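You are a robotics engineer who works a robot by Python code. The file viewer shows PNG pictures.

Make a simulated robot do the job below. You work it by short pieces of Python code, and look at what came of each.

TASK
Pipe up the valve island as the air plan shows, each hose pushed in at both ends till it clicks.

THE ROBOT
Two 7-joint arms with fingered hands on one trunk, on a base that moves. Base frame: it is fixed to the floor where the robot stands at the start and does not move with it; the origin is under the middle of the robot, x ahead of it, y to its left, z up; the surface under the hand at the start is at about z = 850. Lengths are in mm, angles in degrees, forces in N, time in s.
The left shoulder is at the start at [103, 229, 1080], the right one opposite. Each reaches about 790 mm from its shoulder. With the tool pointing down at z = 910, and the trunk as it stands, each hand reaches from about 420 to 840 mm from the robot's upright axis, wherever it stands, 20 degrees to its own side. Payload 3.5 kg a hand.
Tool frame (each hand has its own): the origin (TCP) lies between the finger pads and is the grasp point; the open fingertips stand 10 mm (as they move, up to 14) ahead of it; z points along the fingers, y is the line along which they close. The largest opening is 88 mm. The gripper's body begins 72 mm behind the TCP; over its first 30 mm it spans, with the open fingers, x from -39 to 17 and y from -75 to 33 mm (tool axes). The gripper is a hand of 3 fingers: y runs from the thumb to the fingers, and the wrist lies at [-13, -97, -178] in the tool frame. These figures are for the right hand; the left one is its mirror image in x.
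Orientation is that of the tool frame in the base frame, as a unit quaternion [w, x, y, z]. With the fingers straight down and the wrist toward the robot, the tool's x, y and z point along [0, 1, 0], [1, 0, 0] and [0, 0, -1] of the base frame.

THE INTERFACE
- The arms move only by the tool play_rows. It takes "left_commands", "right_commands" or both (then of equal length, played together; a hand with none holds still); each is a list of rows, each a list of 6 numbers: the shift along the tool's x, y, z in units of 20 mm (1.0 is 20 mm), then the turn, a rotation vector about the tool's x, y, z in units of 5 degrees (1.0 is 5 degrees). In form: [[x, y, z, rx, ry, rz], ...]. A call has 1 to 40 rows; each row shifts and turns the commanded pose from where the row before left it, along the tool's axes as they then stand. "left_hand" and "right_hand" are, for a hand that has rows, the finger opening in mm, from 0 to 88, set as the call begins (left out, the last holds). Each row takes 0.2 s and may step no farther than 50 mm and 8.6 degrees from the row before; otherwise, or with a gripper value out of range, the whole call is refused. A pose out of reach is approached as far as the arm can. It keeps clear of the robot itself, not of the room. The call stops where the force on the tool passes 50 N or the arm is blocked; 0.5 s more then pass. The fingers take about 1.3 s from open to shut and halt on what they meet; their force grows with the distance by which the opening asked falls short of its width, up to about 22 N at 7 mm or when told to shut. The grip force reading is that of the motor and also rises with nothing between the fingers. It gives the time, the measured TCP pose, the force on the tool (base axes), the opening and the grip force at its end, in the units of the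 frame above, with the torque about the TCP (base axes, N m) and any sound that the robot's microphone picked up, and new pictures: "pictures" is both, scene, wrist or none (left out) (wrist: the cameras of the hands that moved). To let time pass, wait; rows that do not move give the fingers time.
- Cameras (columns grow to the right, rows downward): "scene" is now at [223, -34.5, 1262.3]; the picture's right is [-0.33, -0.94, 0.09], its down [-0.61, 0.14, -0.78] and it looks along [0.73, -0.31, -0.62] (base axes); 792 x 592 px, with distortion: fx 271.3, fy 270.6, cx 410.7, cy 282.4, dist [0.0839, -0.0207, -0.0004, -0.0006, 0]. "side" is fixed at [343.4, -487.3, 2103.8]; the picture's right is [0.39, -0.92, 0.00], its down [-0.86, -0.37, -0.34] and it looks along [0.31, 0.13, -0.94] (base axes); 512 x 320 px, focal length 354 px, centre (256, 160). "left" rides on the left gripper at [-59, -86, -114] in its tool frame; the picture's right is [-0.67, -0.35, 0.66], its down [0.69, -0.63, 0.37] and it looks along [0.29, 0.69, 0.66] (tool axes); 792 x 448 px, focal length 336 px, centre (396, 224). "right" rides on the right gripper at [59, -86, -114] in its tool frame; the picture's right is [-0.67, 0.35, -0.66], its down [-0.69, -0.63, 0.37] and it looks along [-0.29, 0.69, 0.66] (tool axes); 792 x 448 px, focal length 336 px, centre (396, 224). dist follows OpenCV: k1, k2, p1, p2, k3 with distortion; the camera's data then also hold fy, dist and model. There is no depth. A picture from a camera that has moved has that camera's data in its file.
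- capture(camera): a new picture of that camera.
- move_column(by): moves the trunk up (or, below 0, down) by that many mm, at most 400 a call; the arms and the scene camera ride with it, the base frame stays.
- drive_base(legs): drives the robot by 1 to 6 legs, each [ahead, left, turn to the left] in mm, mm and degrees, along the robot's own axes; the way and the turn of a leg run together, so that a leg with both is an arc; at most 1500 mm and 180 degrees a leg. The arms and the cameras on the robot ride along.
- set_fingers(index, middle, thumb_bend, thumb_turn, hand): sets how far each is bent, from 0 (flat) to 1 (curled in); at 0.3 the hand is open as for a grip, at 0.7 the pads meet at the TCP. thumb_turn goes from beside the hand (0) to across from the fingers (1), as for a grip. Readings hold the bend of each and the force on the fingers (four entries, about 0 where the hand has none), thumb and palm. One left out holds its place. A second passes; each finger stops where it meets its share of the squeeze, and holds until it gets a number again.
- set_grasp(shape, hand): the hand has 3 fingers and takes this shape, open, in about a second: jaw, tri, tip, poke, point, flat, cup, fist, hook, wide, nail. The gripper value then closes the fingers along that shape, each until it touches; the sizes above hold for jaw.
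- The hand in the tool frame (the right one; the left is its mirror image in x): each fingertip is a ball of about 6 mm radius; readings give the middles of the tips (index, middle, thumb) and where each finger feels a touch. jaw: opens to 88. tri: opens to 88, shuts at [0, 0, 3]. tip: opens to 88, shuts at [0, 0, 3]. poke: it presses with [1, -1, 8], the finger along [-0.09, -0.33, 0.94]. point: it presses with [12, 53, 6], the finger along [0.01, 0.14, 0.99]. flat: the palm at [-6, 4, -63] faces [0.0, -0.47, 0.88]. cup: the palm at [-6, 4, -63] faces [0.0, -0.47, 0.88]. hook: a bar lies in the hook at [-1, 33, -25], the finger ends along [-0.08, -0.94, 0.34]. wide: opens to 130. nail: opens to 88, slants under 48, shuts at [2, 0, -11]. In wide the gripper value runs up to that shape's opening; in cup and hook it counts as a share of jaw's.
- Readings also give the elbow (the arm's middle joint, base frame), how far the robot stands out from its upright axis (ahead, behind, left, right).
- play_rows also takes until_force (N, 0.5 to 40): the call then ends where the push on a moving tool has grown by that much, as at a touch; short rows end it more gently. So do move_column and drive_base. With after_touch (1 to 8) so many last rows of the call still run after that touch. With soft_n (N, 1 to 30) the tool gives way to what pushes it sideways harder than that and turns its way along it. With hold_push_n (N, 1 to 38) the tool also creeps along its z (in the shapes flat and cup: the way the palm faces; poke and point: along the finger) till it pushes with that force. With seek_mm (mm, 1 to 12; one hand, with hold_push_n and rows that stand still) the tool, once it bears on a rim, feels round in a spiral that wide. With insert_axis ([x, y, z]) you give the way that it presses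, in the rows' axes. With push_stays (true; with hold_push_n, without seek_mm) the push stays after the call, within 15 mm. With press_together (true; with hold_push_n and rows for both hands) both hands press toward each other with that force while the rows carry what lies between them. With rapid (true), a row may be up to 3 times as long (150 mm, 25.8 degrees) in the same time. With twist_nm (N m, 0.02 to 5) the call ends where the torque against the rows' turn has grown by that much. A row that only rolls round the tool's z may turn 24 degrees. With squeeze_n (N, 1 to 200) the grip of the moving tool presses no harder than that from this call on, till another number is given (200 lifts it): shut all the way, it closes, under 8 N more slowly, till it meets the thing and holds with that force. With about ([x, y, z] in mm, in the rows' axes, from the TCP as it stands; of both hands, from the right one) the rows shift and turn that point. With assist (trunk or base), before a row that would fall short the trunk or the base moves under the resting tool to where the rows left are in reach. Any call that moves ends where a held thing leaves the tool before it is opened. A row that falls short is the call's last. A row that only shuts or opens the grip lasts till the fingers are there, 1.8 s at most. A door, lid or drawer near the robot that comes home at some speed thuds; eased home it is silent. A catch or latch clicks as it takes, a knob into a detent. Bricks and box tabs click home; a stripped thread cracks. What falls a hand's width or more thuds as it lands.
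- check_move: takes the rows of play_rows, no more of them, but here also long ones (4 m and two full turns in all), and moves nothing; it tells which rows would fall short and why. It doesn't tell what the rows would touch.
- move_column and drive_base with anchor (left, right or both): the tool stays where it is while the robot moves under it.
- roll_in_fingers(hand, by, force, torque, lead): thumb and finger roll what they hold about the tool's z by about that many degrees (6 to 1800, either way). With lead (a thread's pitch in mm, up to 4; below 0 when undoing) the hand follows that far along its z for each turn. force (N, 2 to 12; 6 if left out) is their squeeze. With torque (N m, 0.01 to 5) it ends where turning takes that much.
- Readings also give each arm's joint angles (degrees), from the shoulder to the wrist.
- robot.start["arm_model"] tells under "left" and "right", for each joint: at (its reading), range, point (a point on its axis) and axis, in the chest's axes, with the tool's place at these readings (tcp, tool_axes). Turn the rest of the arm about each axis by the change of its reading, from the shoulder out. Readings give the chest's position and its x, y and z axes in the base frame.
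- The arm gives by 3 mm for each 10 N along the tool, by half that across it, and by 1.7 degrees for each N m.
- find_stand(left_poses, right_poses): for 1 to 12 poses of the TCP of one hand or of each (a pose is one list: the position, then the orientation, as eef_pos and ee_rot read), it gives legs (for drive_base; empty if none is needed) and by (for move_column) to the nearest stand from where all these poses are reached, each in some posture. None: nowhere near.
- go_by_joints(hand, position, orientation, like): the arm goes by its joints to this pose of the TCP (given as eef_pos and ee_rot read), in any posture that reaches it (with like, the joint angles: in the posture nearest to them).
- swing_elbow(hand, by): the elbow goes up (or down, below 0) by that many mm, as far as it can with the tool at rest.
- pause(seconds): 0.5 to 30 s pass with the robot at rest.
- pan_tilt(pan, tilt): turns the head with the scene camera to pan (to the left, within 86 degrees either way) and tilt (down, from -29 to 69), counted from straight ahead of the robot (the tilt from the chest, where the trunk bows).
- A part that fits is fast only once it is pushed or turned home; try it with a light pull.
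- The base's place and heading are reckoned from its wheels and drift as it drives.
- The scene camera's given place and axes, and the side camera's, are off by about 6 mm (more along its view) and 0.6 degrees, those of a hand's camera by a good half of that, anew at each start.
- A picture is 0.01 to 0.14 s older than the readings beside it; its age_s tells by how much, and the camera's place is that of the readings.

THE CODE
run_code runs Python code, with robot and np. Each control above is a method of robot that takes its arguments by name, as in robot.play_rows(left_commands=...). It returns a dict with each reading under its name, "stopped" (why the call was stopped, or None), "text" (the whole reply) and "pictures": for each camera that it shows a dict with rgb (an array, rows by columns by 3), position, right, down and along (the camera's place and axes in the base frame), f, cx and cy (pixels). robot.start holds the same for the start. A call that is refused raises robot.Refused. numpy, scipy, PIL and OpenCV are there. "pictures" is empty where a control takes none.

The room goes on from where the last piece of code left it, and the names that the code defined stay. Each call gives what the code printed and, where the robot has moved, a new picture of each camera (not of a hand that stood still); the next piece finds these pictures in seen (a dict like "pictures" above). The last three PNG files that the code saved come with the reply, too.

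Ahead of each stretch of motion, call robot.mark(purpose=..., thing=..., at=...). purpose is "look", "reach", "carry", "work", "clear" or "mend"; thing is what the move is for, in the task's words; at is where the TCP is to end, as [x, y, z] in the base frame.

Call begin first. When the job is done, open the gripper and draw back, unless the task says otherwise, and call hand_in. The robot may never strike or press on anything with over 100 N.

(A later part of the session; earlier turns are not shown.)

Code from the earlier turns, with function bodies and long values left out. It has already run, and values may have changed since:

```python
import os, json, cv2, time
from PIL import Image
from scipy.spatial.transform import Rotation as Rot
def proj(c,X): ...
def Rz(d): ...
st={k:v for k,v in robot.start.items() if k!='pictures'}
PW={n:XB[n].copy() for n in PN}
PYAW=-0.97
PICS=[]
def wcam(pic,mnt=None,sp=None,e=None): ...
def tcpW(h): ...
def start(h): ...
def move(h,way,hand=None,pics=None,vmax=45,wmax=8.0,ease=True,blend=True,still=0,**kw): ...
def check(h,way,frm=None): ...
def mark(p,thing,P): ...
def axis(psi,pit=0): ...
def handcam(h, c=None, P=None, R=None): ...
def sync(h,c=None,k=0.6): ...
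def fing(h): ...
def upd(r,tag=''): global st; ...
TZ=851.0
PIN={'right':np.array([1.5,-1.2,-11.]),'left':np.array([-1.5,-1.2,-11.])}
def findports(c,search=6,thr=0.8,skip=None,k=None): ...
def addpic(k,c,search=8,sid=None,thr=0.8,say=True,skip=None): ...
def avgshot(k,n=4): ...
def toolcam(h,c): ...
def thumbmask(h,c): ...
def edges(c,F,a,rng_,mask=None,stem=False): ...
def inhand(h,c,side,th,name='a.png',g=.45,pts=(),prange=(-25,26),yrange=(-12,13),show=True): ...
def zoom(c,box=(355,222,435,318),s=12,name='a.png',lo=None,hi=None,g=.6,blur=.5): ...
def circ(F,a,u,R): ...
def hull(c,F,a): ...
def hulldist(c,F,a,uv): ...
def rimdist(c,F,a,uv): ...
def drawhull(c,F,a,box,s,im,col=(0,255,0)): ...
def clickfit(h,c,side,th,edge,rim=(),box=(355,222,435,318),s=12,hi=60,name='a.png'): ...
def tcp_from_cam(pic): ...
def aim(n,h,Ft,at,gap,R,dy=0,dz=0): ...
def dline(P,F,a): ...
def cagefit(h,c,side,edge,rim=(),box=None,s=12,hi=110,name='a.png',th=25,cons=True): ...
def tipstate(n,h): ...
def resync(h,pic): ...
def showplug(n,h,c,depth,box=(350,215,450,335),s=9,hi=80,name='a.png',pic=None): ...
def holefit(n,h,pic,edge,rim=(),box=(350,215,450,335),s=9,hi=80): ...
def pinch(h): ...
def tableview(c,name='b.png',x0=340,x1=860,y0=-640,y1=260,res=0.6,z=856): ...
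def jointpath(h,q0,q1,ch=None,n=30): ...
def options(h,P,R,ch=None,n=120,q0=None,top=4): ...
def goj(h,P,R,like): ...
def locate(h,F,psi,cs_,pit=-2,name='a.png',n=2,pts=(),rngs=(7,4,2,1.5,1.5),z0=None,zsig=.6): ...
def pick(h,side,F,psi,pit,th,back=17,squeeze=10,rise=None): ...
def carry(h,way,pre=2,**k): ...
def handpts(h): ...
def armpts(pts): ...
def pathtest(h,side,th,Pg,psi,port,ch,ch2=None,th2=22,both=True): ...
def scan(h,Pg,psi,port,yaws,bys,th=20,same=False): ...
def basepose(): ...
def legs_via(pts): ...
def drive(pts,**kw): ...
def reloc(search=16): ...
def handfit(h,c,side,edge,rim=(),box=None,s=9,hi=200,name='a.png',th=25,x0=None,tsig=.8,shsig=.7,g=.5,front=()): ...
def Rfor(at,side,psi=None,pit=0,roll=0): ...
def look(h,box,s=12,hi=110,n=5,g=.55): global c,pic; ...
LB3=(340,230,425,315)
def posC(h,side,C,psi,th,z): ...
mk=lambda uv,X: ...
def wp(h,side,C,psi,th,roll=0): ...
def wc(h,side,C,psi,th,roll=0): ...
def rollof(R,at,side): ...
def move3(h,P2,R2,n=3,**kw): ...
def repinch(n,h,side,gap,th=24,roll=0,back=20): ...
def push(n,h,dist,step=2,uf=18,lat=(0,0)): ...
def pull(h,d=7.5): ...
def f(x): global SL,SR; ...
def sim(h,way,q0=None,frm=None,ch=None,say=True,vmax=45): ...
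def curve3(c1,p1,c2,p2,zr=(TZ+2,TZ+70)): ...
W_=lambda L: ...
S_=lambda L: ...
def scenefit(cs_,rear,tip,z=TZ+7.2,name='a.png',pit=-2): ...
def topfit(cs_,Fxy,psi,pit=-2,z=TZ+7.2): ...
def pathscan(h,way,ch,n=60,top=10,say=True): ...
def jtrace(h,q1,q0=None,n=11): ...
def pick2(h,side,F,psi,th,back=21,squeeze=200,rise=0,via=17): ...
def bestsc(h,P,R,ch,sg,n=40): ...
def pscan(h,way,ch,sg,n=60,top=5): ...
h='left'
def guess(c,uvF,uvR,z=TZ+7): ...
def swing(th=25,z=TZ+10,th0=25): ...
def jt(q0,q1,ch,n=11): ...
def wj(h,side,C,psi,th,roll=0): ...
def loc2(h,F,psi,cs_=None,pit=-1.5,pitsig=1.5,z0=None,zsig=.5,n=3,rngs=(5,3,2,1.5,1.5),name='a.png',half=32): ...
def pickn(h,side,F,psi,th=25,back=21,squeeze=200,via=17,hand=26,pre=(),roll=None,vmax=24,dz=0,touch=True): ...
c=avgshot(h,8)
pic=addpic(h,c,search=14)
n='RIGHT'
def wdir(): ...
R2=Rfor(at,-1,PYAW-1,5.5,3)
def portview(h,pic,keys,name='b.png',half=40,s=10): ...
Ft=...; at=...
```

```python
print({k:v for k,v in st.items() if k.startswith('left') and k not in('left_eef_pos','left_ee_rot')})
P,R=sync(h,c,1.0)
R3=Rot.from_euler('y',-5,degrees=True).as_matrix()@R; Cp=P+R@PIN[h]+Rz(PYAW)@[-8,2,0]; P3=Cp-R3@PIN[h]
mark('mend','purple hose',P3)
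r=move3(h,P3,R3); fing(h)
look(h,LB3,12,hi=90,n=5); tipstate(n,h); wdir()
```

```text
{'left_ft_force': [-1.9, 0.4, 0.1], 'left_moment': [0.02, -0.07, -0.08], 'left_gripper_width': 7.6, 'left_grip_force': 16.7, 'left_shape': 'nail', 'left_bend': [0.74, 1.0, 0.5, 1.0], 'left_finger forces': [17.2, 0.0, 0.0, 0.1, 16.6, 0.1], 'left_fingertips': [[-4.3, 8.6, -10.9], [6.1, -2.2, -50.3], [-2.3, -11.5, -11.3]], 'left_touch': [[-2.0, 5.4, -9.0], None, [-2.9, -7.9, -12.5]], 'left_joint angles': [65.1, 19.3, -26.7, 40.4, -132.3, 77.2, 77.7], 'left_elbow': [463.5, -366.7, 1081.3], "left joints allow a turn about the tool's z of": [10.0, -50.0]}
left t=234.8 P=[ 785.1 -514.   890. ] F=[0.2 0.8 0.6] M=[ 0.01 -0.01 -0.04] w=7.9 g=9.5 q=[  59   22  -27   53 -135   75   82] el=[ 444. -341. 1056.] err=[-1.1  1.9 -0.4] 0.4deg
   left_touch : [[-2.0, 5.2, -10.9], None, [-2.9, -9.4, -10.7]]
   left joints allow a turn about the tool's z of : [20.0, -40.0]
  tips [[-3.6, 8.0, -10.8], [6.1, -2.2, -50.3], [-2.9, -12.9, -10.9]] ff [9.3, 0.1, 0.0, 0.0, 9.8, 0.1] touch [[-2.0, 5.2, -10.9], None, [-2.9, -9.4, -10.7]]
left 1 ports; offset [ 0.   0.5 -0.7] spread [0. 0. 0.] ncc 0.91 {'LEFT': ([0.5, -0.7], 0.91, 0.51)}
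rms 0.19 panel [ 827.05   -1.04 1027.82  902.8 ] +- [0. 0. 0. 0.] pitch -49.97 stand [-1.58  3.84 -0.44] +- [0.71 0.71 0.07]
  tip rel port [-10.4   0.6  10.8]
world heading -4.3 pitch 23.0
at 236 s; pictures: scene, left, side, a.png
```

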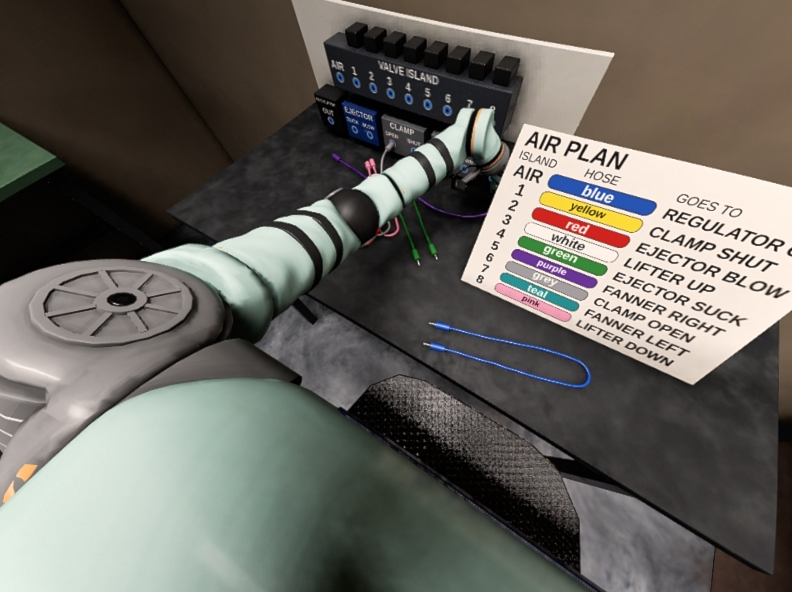

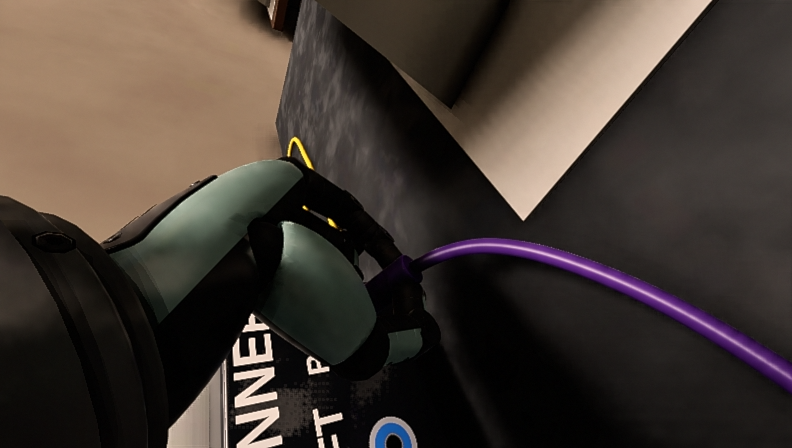

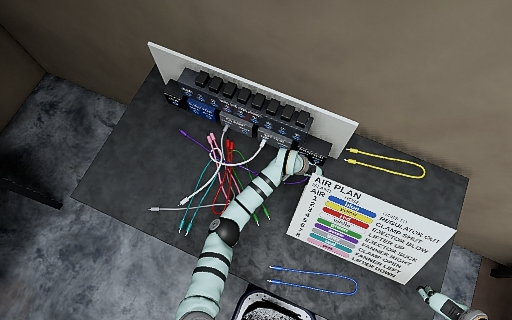

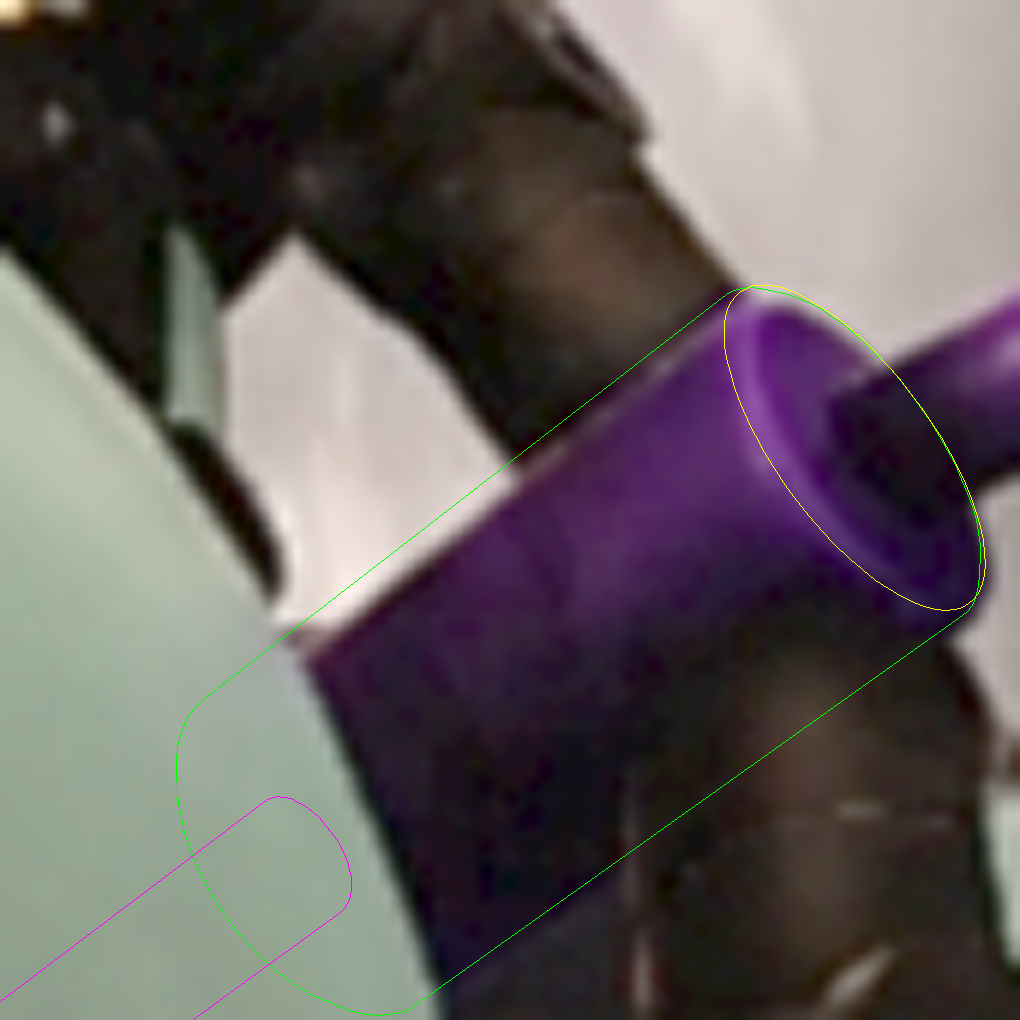

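```python
seen_=set()
for p in PICS:
    s=p['st']
    for hh in ('left','right'):
        b=s.get(hh+'_bend')
        if b and b[1]<0.995:
            k=(hh,tuple(b),str(s[hh+'_fingertips']))
            if k not in seen_: seen_.add(k); print(hh,round(s['t']),s[hh+'_shape'],b,s[hh+'_fingertips'],s[hh+'_finger forces'],s.get(hh+'_touch'))
```

```text
left 6 jaw [0.3, 0.3, 0.3, 0.97] [[-5.0, 49.1, 1.5], [8.8, 50.0, 3.1], [-1.1, -49.8, 0.5]] [0.1, 0.0, 0.1, 0.0, 0.1, 0.0] None
right 6 jaw [0.3, 0.3, 0.3, 0.97] [[5.7, 48.7, 1.7], [-8.5, 49.5, 2.9], [0.1, -50.2, 0.8]] [0.0, 0.0, 0.0, 0.1, 0.0, 0.0] None
right 11 jaw [0.59, 0.59, 0.59, 1.0] [[5.2, 18.3, 3.9], [-9.1, 18.3, 3.1], [-0.4, -18.7, 2.9]] [0.0, 0.1, 0.0, 0.0, 0.0, 0.1] None
right 18 jaw [0.68, 0.71, 0.7, 1.0] [[5.0, 3.0, 4.9], [-9.1, 2.2, 3.2], [0.6, -2.3, 1.6]] [0.0, 0.1, 0.1, 0.0, 0.1, 0.0] [[7.9, 7.2, 5.1], [-9.1, 5.8, 7.6], [1.3, -6.9, 2.6]]
right 54 nail [0.71, 0.93, 0.5, 1.0] [[1.9, 15.4, -10.7], [-6.9, -3.4, -38.9], [2.4, -17.2, -10.8]] [0.0, 0.1, 0.1, 0.0, 0.1, 0.1] None
right 64 nail [0.7, 0.93, 0.5, 1.0] [[2.0, 18.1, -11.1], [-7.2, -2.9, -39.8], [1.7, -19.5, -12.5]] [0.1, 0.0, 0.0, 0.0, 0.0, 0.0] None
right 87 nail [0.7, 0.93, 0.5, 1.0] [[1.3, 18.4, -10.4], [-8.7, -2.9, -40.6], [1.2, -18.0, -11.6]] [0.0, 0.0, 0.0, 0.0, 0.0, 0.0] None
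left 113 nail [0.75, 0.92, 0.5, 1.0] [[-3.0, 7.5, -11.6], [7.7, -3.2, -38.6], [-2.2, -9.2, -11.2]] [4.4, 4.9, 0.0, 0.0, 1.5, 0.0] [[-2.2, 6.2, -11.2], [6.3, 4.5, -21.2], [0.8, -4.8, -11.4]]
left 116 nail [0.74, 0.93, 0.53, 1.0] [[-2.6, 8.0, -9.9], [6.9, -2.5, -38.6], [-4.1, -7.4, -11.9]] [4.4, 3.6, 0.0, 0.0, 0.0, 0.0] [[-1.0, 10.9, -12.6], [7.9, 8.9, -23.1], None]
left 117 nail [0.74, 0.93, 0.5, 1.0] [[-2.6, 8.0, -9.9], [7.8, -2.9, -38.9], [-2.6, -8.5, -11.6]] [2.1, 2.4, 0.0, 0.0, 0.0, 0.0] [[-1.6, 12.0, -12.6], [6.8, 13.3, -23.6], None]
left 120 nail [0.74, 0.94, 0.5, 1.0] [[-3.3, 8.2, -10.0], [7.1, -2.9, -40.2], [-2.6, -8.5, -11.6]] [3.3, 4.7, 0.0, 0.0, 1.3, 0.1] [[0.4, 8.7, -13.3], [5.7, 11.0, -23.3], [-0.9, -5.6, -13.6]]
left 129 nail [0.63, 0.93, 0.44, 1.0] [[-0.6, 23.6, -10.8], [8.6, -3.3, -39.0], [-1.2, -22.3, -12.6]] [0.1, 0.0, 0.1, 0.1, 0.0, 0.0] None
left 143 fingers [0.76, 0.98, 0.55, 1.0] [[-3.7, 1.5, -9.7], [6.8, -4.1, -46.3], [-1.4, -5.8, -11.2]] [0.0, 8.2, 0.0, 0.1, 0.0, 0.0] [None, [5.0, 2.6, -25.4], None]
left 146 fingers [0.76, 0.96, 0.55, 1.0] [[-4.7, 2.4, -10.3], [8.2, -6.0, -43.4], [-1.4, -5.8, -11.2]] [0.0, 10.6, 0.1, 0.0, 12.4, 0.0] [None, [5.3, 2.3, -24.4], [-1.2, -3.1, -11.6]]
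left 147 fingers [0.76, 0.96, 0.55, 1.0] [[-6.3, 1.3, -9.0], [7.1, -7.3, -43.2], [-1.4, -5.8, -11.2]] [0.0, 10.6, 0.0, 0.0, 12.5, 0.1] [None, [5.1, 2.0, -24.5], [-1.8, -2.9, -11.8]]
left 149 fingers [0.76, 0.96, 0.55, 1.0] [[-6.3, 1.3, -9.0], [7.1, -7.3, -43.2], [-3.0, -6.2, -10.9]] [0.0, 9.1, 0.1, 0.0, 10.9, 0.1] [None, [4.5, 2.7, -23.0], [-3.4, -3.2, -12.8]]
left 151 fingers [0.76, 0.97, 0.55, 1.0] [[-6.3, 1.3, -9.0], [7.2, -5.1, -44.7], [-1.9, -6.5, -10.9]] [0.1, 17.5, 0.0, 0.1, 9.8, 0.1] [None, [15.1, 25.4, -21.1], [-2.7, -2.4, -11.9]]
left 153 nail [0.7, 0.93, 0.5, 1.0] [[-0.4, 18.0, -10.6], [8.3, -3.2, -39.5], [-1.1, -19.4, -11.8]] [0.1, 0.0, 0.0, 0.0, 0.1, 0.1] None
left 160 nail [0.7, 0.93, 0.5, 1.0] [[-1.6, 17.9, -11.4], [8.0, -3.5, -39.9], [-0.9, -19.0, -10.7]] [0.0, 0.1, 0.0, 0.0, 0.0, 0.1] None
left 169 nail [0.74, 0.94, 0.5, 1.0] [[-3.2, 9.7, -11.6], [7.5, -3.0, -40.9], [-1.9, -12.2, -12.8]] [7.7, 0.0, 0.0, 0.0, 7.9, 0.1] [[-1.9, 4.9, -11.2], None, [-1.0, -8.5, -12.0]]
left 190 nail [0.69, 0.93, 0.5, 1.0] [[-0.7, 19.2, -9.8], [7.5, -4.2, -39.8], [-0.7, -19.7, -10.7]] [0.1, 0.0, 0.1, 0.1, 0.1, 0.1] None
left 206 jaw [0.69, 0.71, 0.7, 1.0] [[-4.6, 6.8, 3.2], [9.5, 3.1, 3.1], [0.4, -3.5, 2.2]] [0.0, 0.1, 0.1, 0.1, 0.0, 0.0] None
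at 236 s; pictures: none, as the robot has not moved
```

```python
for C in [(780,-514,TZ+7),(775,-500,TZ+7),(775,-490,TZ+7)]:
    print(C); sim(h,[wp(h,-1,C,3,25,-2)])
```

```text
(780, -514, 858.0)
0 q [  58   21  -31   45 -120   63   74] minscore 25 lim 25 arm 72 hand 19 body 218
(775, -500, 858.0)
0 q [  56   24  -31   48 -120   64   74] minscore 28 lim 28 arm 86 hand 19 body 222
(775, -490, 858.0)
0 q [  58   27  -39   48 -110   61   75] minscore 28 lim 28 arm 80 hand 19 body 227
at 236 s; pictures: none, as the robot has not moved
```

```python
Pg,Rg=wp(h,-1,(778,-510,TZ+10),4,25,-2)
r=move(h,[(Pg,Rg)],vmax=14); fing(h)
r=move(h,[(Pg-[0,0,5],Rg)],vmax=1.5,ease=False,until_force=2.5); fing(h)
look(h,LB3,12,hi=60,n=5); P,R=tcpW(h); print((P+R@PIN[h]).round(1))
```

```text
left t=239.1 P=[ 783.8 -511.8  851.3] F=[ 1.   0.7 -0.1] M=[0.01 0.02 0.  ] w=8.1 g=9.7 q=[  54   20  -23   50 -130   67   76] el=[ 430. -346. 1035.] err=[-0.3 -0.7 -0.4] 0.7deg
   left_touch : [[-2.6, 4.6, -10.5], None, [-2.6, -8.3, -12.0]]
   left joints allow a turn about the tool's z of : [20.0, -40.0]
  tips [[-3.6, 8.0, -10.8], [6.1, -2.2, -50.3], [-2.0, -12.7, -12.0]] ff [9.9, 0.0, 0.1, 0.0, 9.9, 0.0] touch [[-2.6, 4.6, -10.5], None, [-2.6, -8.3, -12.0]]
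left t=240.7 P=[ 783.6 -512.1  848.9] F=[0.3 0.5 0.7] M=[0.02 0.02 0.  ] w=8.9 g=12.2 q=[  54   20  -23   50 -130   67   76] el=[ 431. -340. 1033.] err=[-0.5 -1.   2.2] 0.6deg
  STOPPED: stopped in row 4 (left hand): the force on the tool changed by as much as was asked; the commanded pose now lies on the row's line, as far along as the tool got
   left_touch : [[-3.0, 4.7, -10.2], None, [-3.0, -8.9, -12.3]]
   left joints allow a turn about the tool's z of : [20.0, -40.0]
   stopped in row 4 (left hand) : the force on the tool changed by as much as was asked; the commanded pose now lies on the row's line, as far along as the tool got
  tips [[-4.0, 8.2, -10.2], [6.1, -2.2, -50.3], [-2.0, -12.7, -12.0]] ff [10.9, 0.1, 0.1, 0.0, 10.8, 0.1] touch [[-3.0, 4.7, -10.2], None, [-3.0, -8.9, -12.3]]
left no ports
[ 777.4 -511.   858.2]
at 241 s; pictures: scene, left, side, a.png
```

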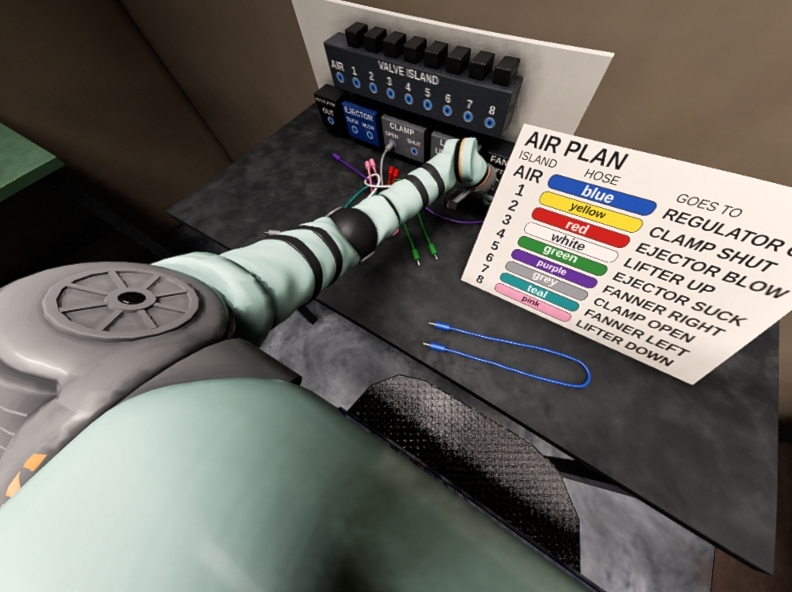

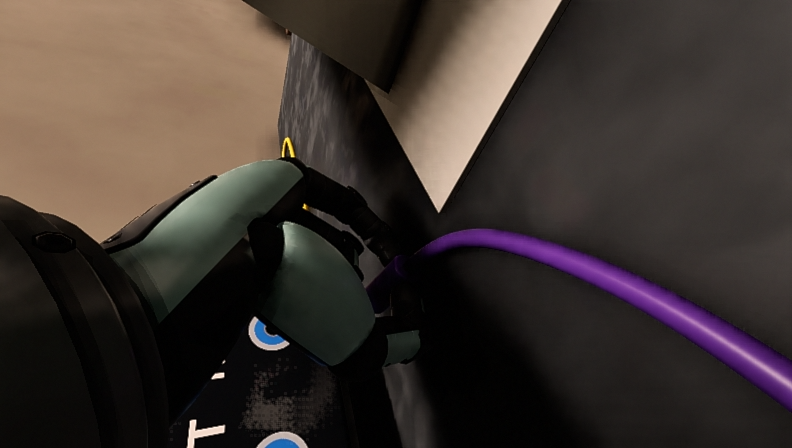

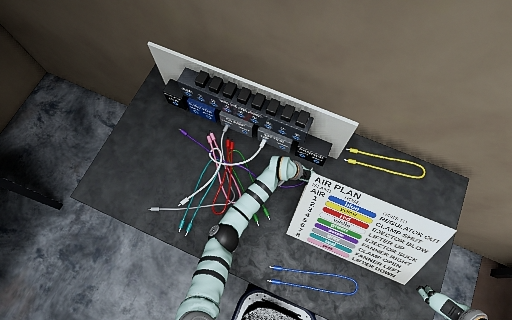

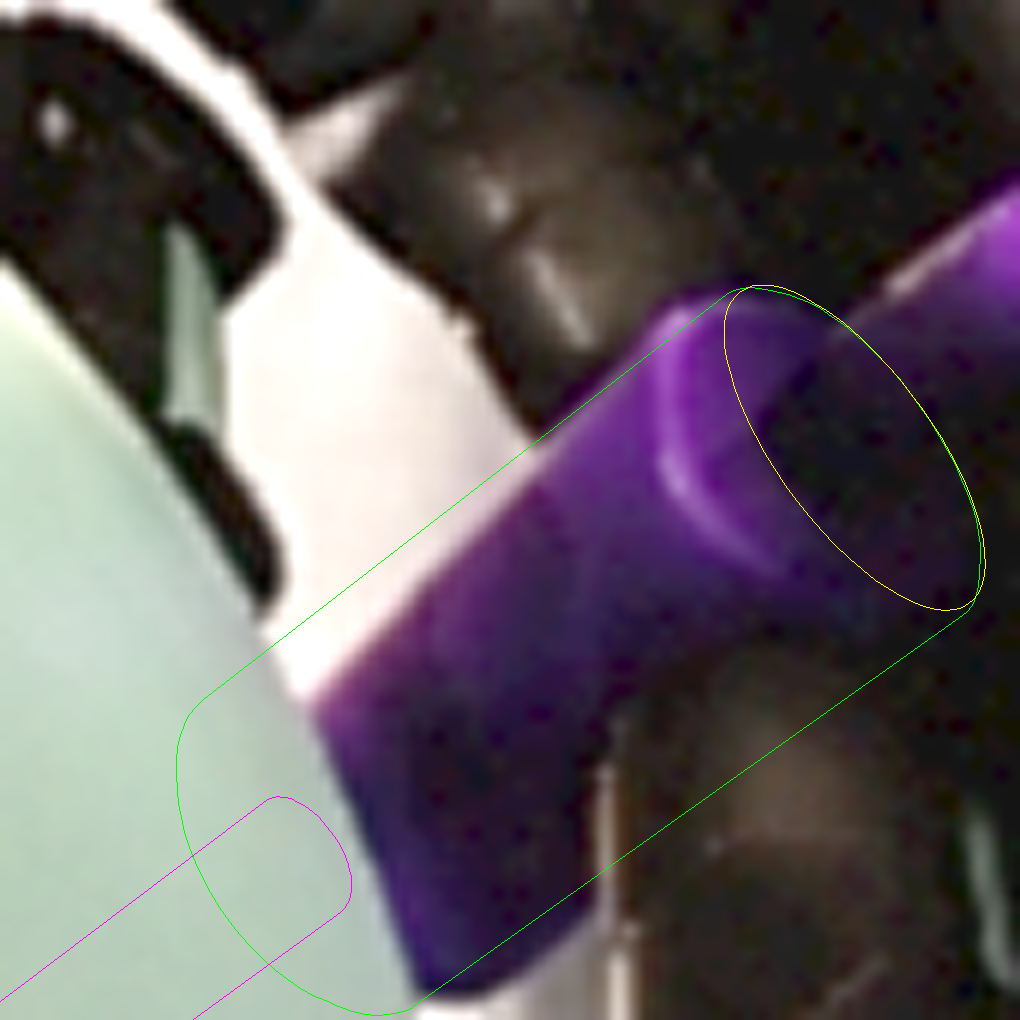

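```python
def setmid(h,b,**k):
    r=upd(robot.set_fingers(hand=h,middle=b,**k)); print(st[h+'_shape'],st[h+'_bend'],'w',st[h+'_gripper_width'],'g',st[h+'_grip_force'],'F',st[h+'_ft_force'],r['stopped']); fing(h); return r
r=setmid(h,0.90)
look(h,LB3,12,hi=60,n=5)
```

```text
fingers [0.74, 0.95, 0.5, 1.0] w 6.2 g 11.2 F [0.6, 1.1, -0.8] None
  tips [[-4.0, 8.2, -10.2], [7.8, -7.3, -42.2], [-2.0, -12.7, -12.0]] ff [11.1, 0.0, 0.0, 0.0, 10.9, 0.1] touch [[-2.8, 5.1, -9.6], None, [-2.5, -9.0, -12.7]]
left no ports
at 242 s; pictures: scene, side, a.png
```

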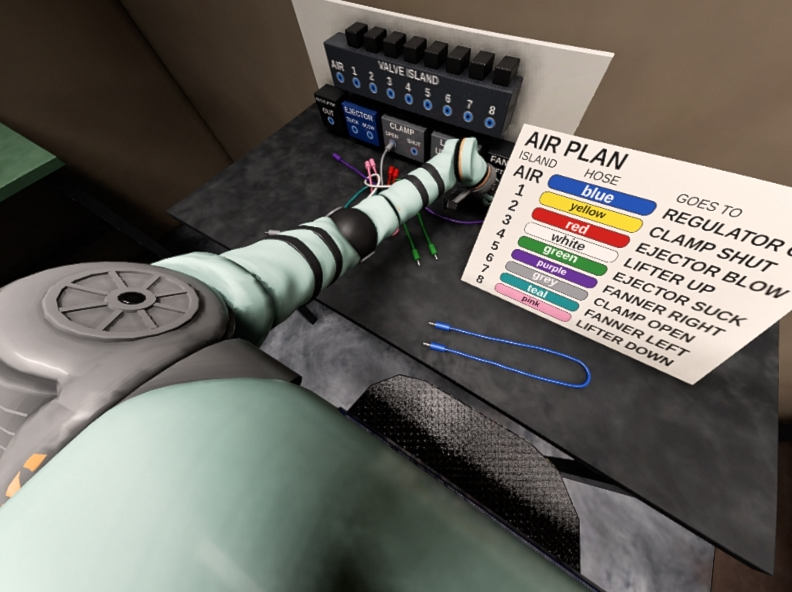

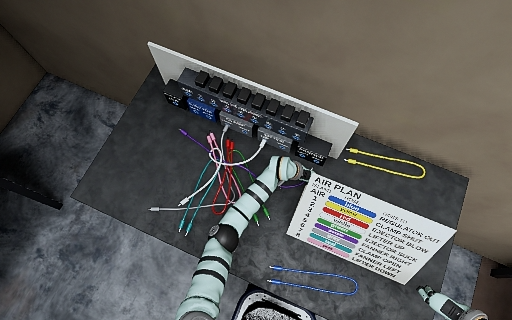

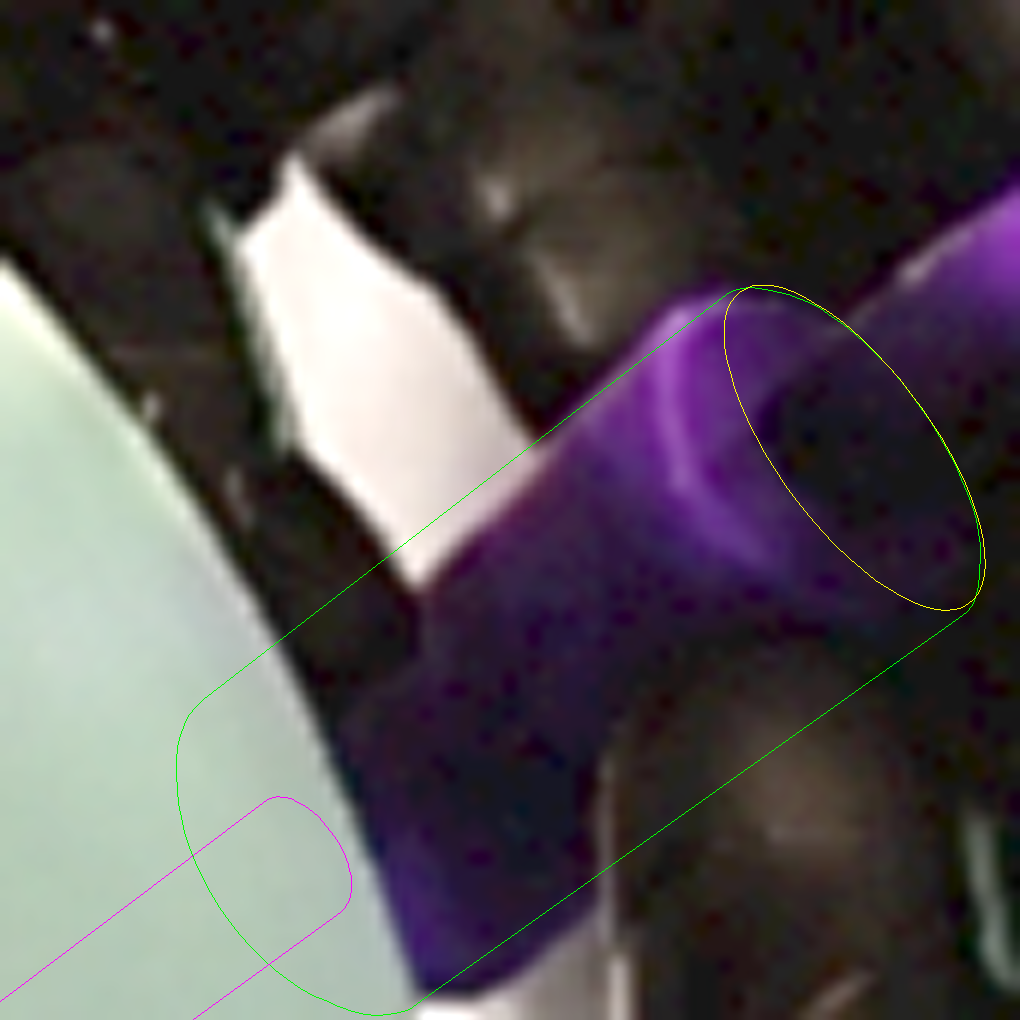

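```python
r=setmid(h,0.865)
look(h,LB3,12,hi=60,n=5)
```

```text
fingers [0.74, 0.88, 0.5, 1.0] w 6.5 g 13.5 F [0.3, 0.0, 1.8] None
  tips [[-3.8, 9.2, -10.0], [7.5, -11.4, -30.6], [-2.0, -12.7, -12.0]] ff [12.1, 6.4, 0.1, 0.0, 9.2, 0.0] touch [[-2.3, 4.9, -9.1], [6.3, -0.9, -15.1], [-2.3, -9.3, -11.9]]
left no ports
at 243 s; pictures: scene, side, a.png
```

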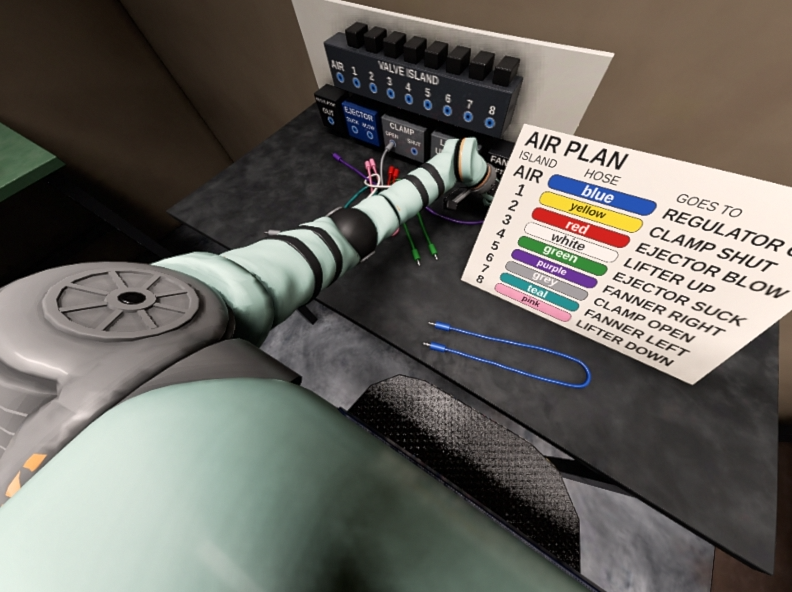

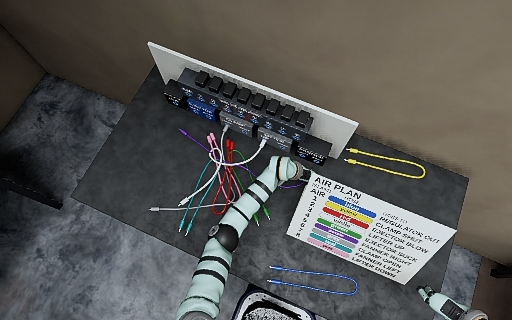

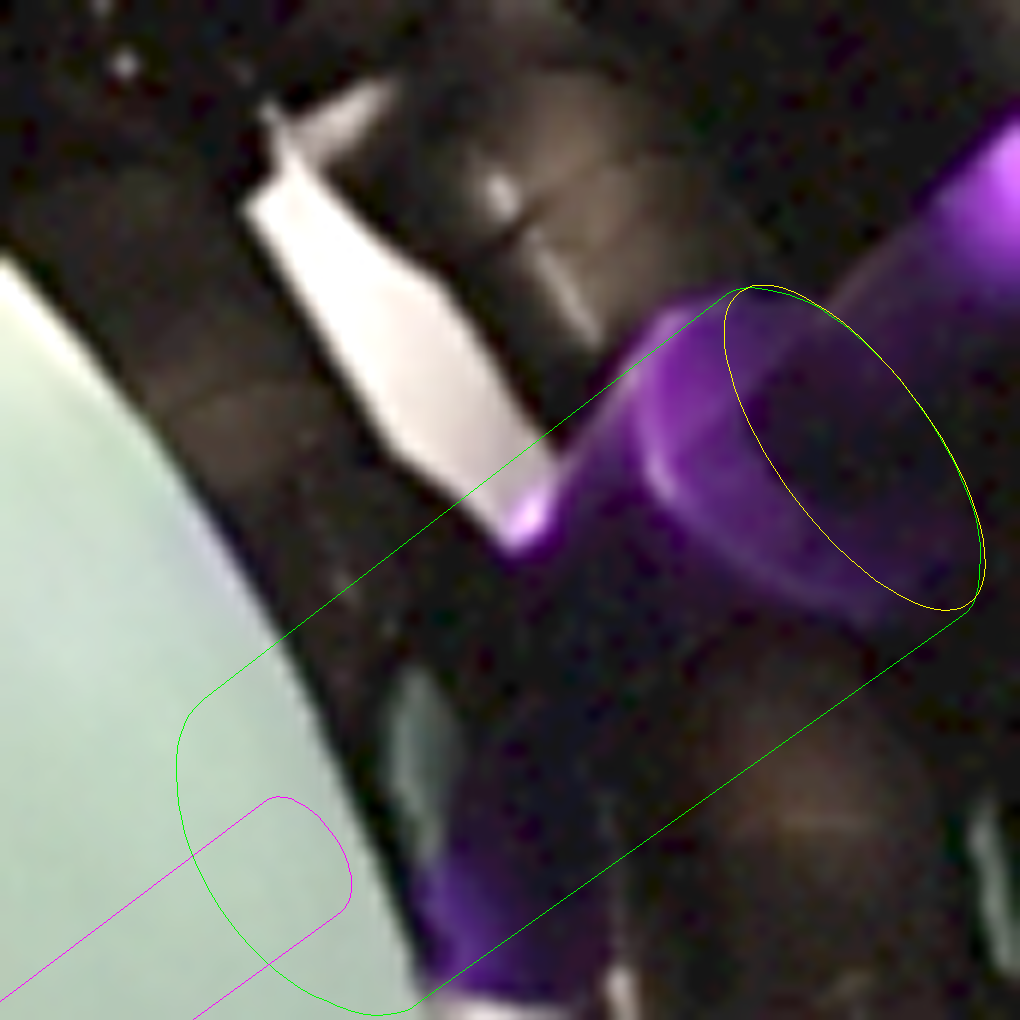

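```python
P,R=sync(h,c,1.0)
r=move3(h,P+[-2,0,12],R); fing(h); print(st[h+'_bend'])
look(h,LB3,12,hi=60,n=6)
```

```text
left t=244.1 P=[ 781.8 -511.7  859.5] F=[ 0.1  0.6 -1. ] M=[ 0.03 -0.03 -0.03] w=6.6 g=10.1 q=[  54   21  -24   53 -131   68   78] el=[ 430. -336. 1032.] err=[-0.1  0.  -1.5] 0.1deg
   left_touch : [[-1.9, 6.0, -6.7], None, [-2.7, -8.3, -9.8]]
   left joints allow a turn about the tool's z of : [30.0, -40.0]
  tips [[-3.8, 9.2, -10.0], [9.0, -16.2, -31.1], [-2.2, -11.5, -11.8]] ff [10.0, 0.0, 0.1, 0.0, 10.6, 0.0] touch [[-1.9, 6.0, -6.7], None, [-2.7, -8.3, -9.8]]
[0.74, 0.89, 0.5, 1.0]
left no ports
at 244 s; pictures: scene, left, side, a.png
```

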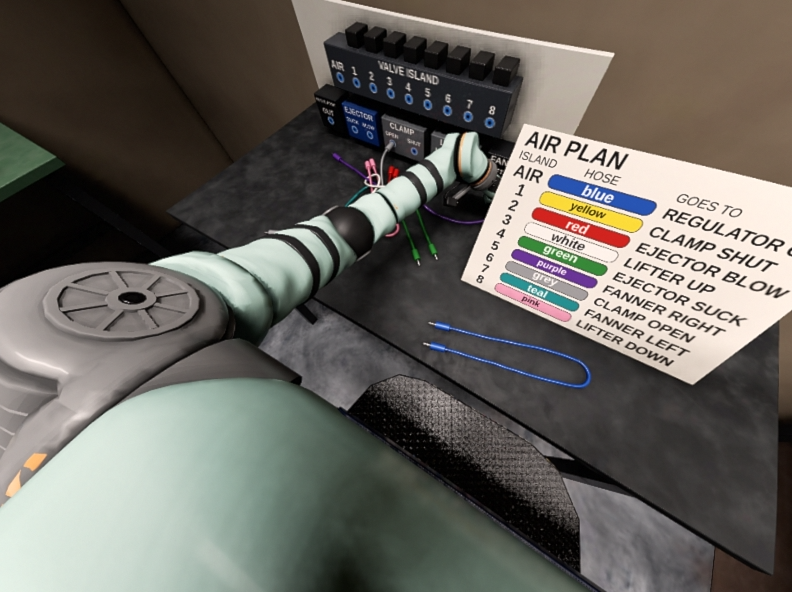

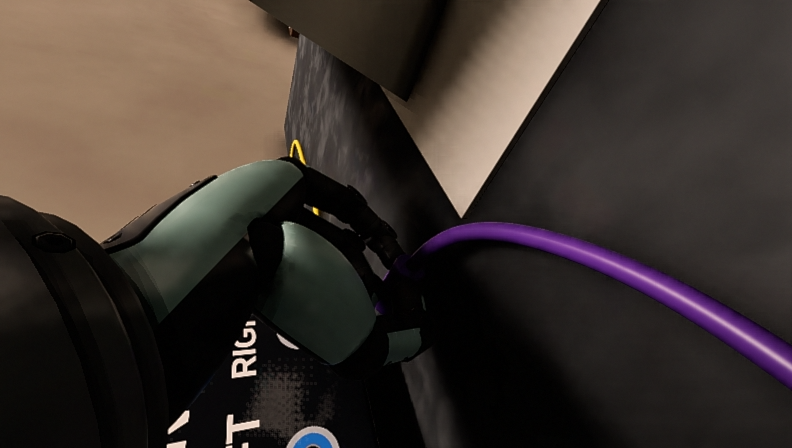

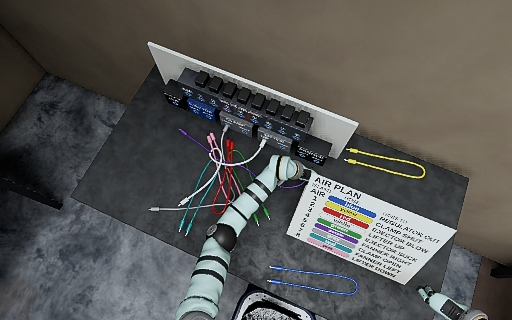

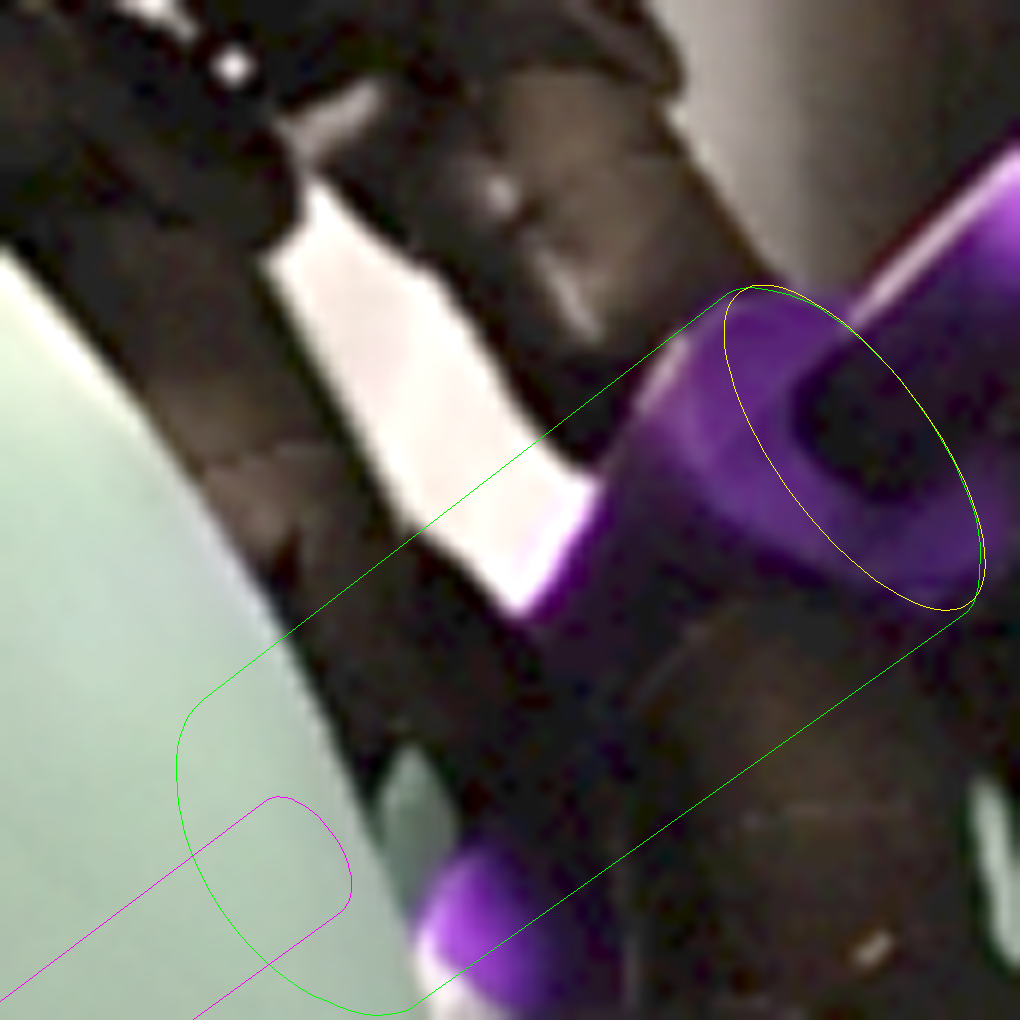

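```python
c_old=c
Ft,at=handfit(h,c,-1,[(520,612),(590,490),(635,405),(690,330),(740,290),(790,280),(830,295),(1003,500),(998,550),(975,590),(950,612),(418,945),(425,975)],[(680,390),(700,460),(760,525),(850,580),(930,595)],box=LB3,s=12,hi=60,g=.55)
wdir()
c=avgshot(h,8)
Image.fromarray(drawhull(handcam(h,c,np.zeros(3),np.eye(3)),Ft,at,LB3,12,zoom(c,LB3,12,None,hi=60,g=.55))).save('b.png')
```

```text
front [15.8  0.9 -0.5] +- [0.5 0.5 0.4] yaw -4.7+-0.7 theta 22.4+-0.5 shift [-0.   0.3] tip [30.1  2.2  5.4] +- [0.5 0.6 0.5]
  res [-2.2 -1.6 -0.5 -1.9  1.   2.8  1.1 -2.8 -1.1 -0.3 -1.9 -0.7  2.  -1.4 -0.3 -0.1  1.1  2.1 -0.1  0.4  0.2  1.4] touch along [18.2, 21.3]
world heading -0.1 pitch 3.1
at 244 s; pictures: a.png, b.png
```

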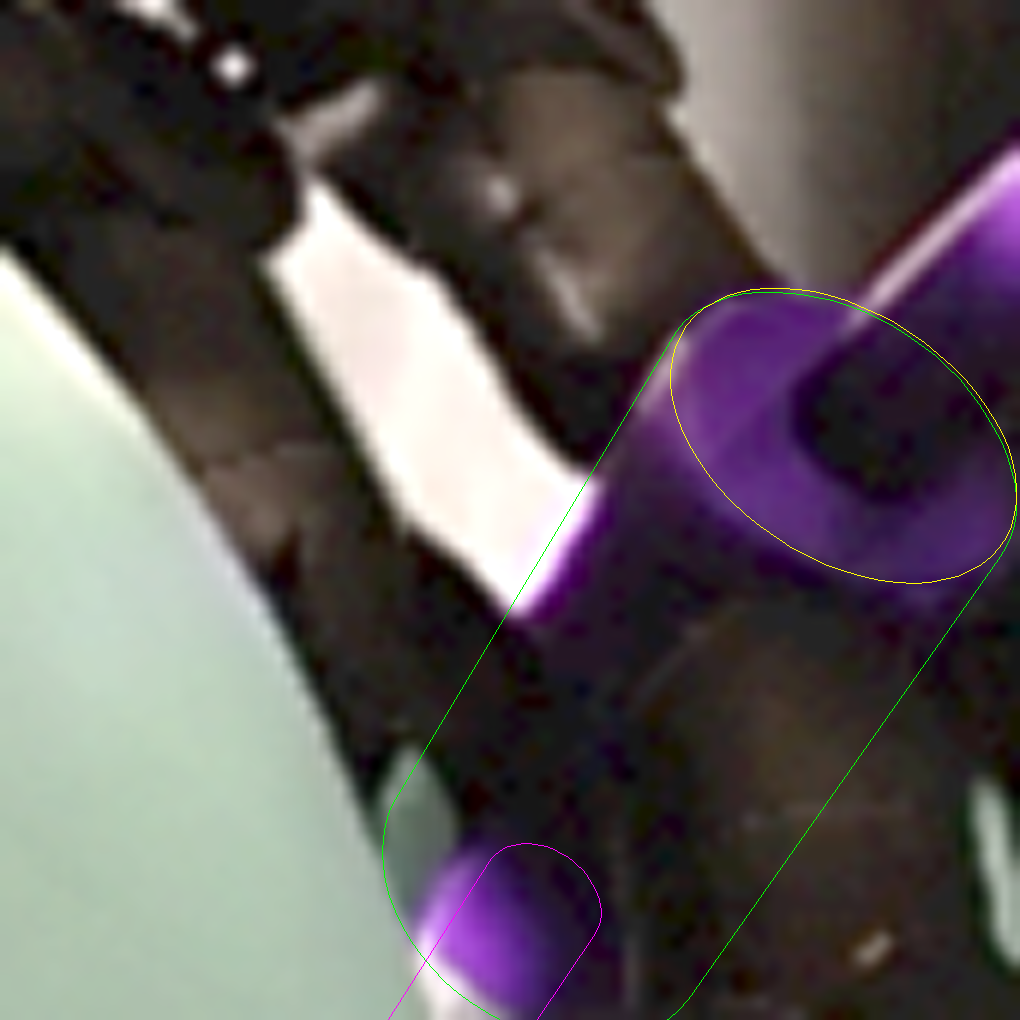

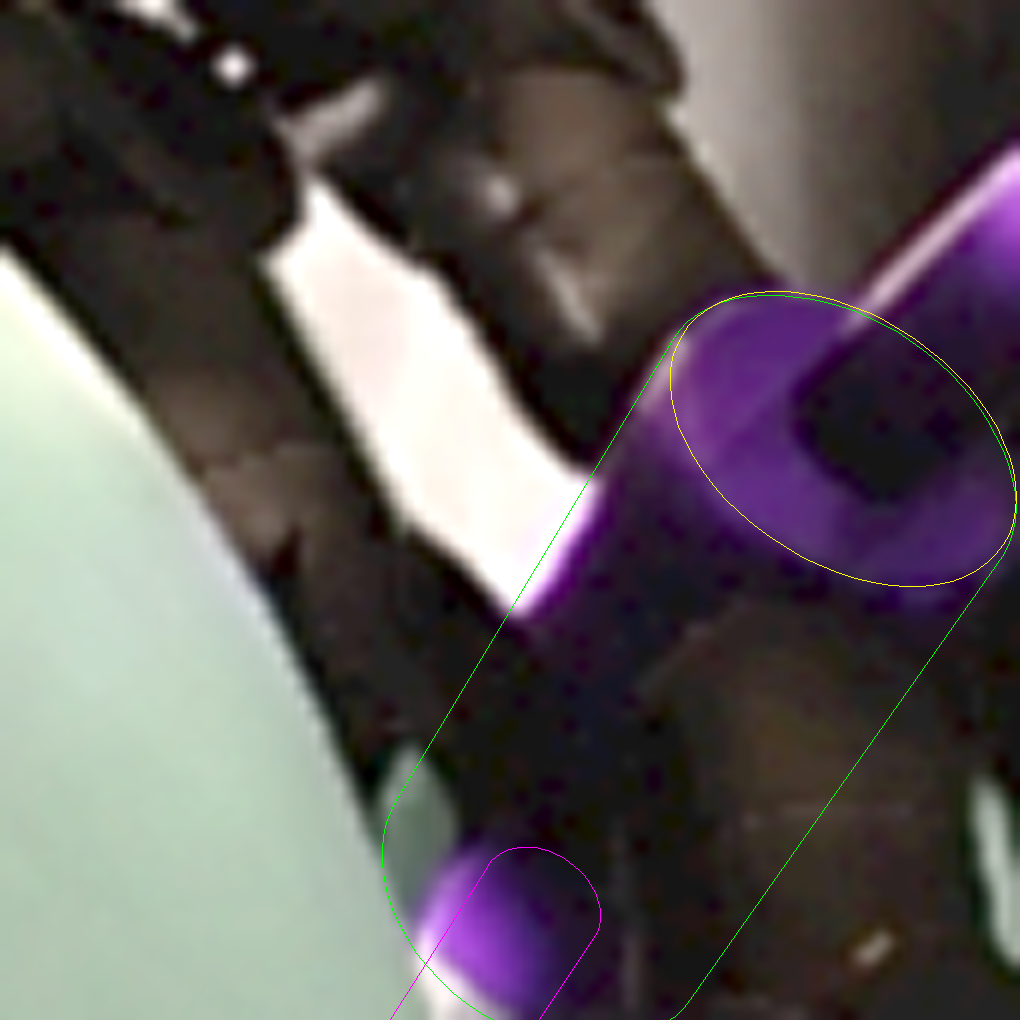

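```python
R2=Rfor(at,-1,PYAW+.5,1.5,0); P2,_=aim(n,h,Ft,at,5,R2,dy=.3,dz=-.6)
print(check(h,[(P2,R2),aim(n,h,Ft,at,-21,R2)])); sim(h,[(P2,R2),aim(n,h,Ft,at,-16,R2)])
mark('carry','purple hose',P2)
P,R=start(h)
r=move(h,[(P2+[-3,0,-6],R2),(P2,R2)],vmax=12); fing(h)
look(h,LB3,12,hi=70,n=8); tipstate(n,h); wdir(); portview(h,pic,['LEFT'])
```

```text
('every row is in reach', 2)
0 q [  61   25  -34   53 -123   68   84] minscore 33 lim 33 arm 69 hand 26 body 230
1 q [  67   24  -42   40 -111   64   78] minscore 20 lim 20 arm 65 hand 17 body 231
left t=245.4 P=[ 787.9 -517.4  894.5] F=[ 0.  -0.1 -0.3] M=[ 0.    0.01 -0.01] w=6.5 g=10.8 q=[  59   22  -26   53 -132   73   80] el=[ 446. -340. 1056.] err=[ 0.9 -0.7 -0.5] 0.4deg
   left_touch : [[-2.0, 5.8, -6.8], [6.4, 2.3, -10.8], [-3.3, -7.5, -9.0]]
   left joints allow a turn about the tool's z of : [30.0, -40.0]
  tips [[-3.8, 9.2, -10.0], [7.5, -9.3, -22.8], [-2.2, -11.5, -11.8]] ff [8.7, 2.7, 0.0, 0.1, 10.1, 0.0] touch [[-2.0, 5.8, -6.8], [6.4, 2.3, -10.8], [-3.3, -7.5, -9.0]]
left 1 ports; offset [ 0.   0.4 -0.8] spread [0. 0. 0.] ncc 0.9 {'LEFT': ([0.4, -0.8], 0.9, 0.46)}
rms 0.18 panel [ 827.05   -1.04 1027.82  902.8 ] +- [0. 0. 0. 0.] pitch -49.97 stand [-1.47  3.77 -0.45] +- [0.68 0.7  0.06]
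  tip rel port [-3.9 -0.6 -1.2]
world heading -0.8 pitch 1.3
at 246 s; pictures: scene, left, side, a.png, b.png
```

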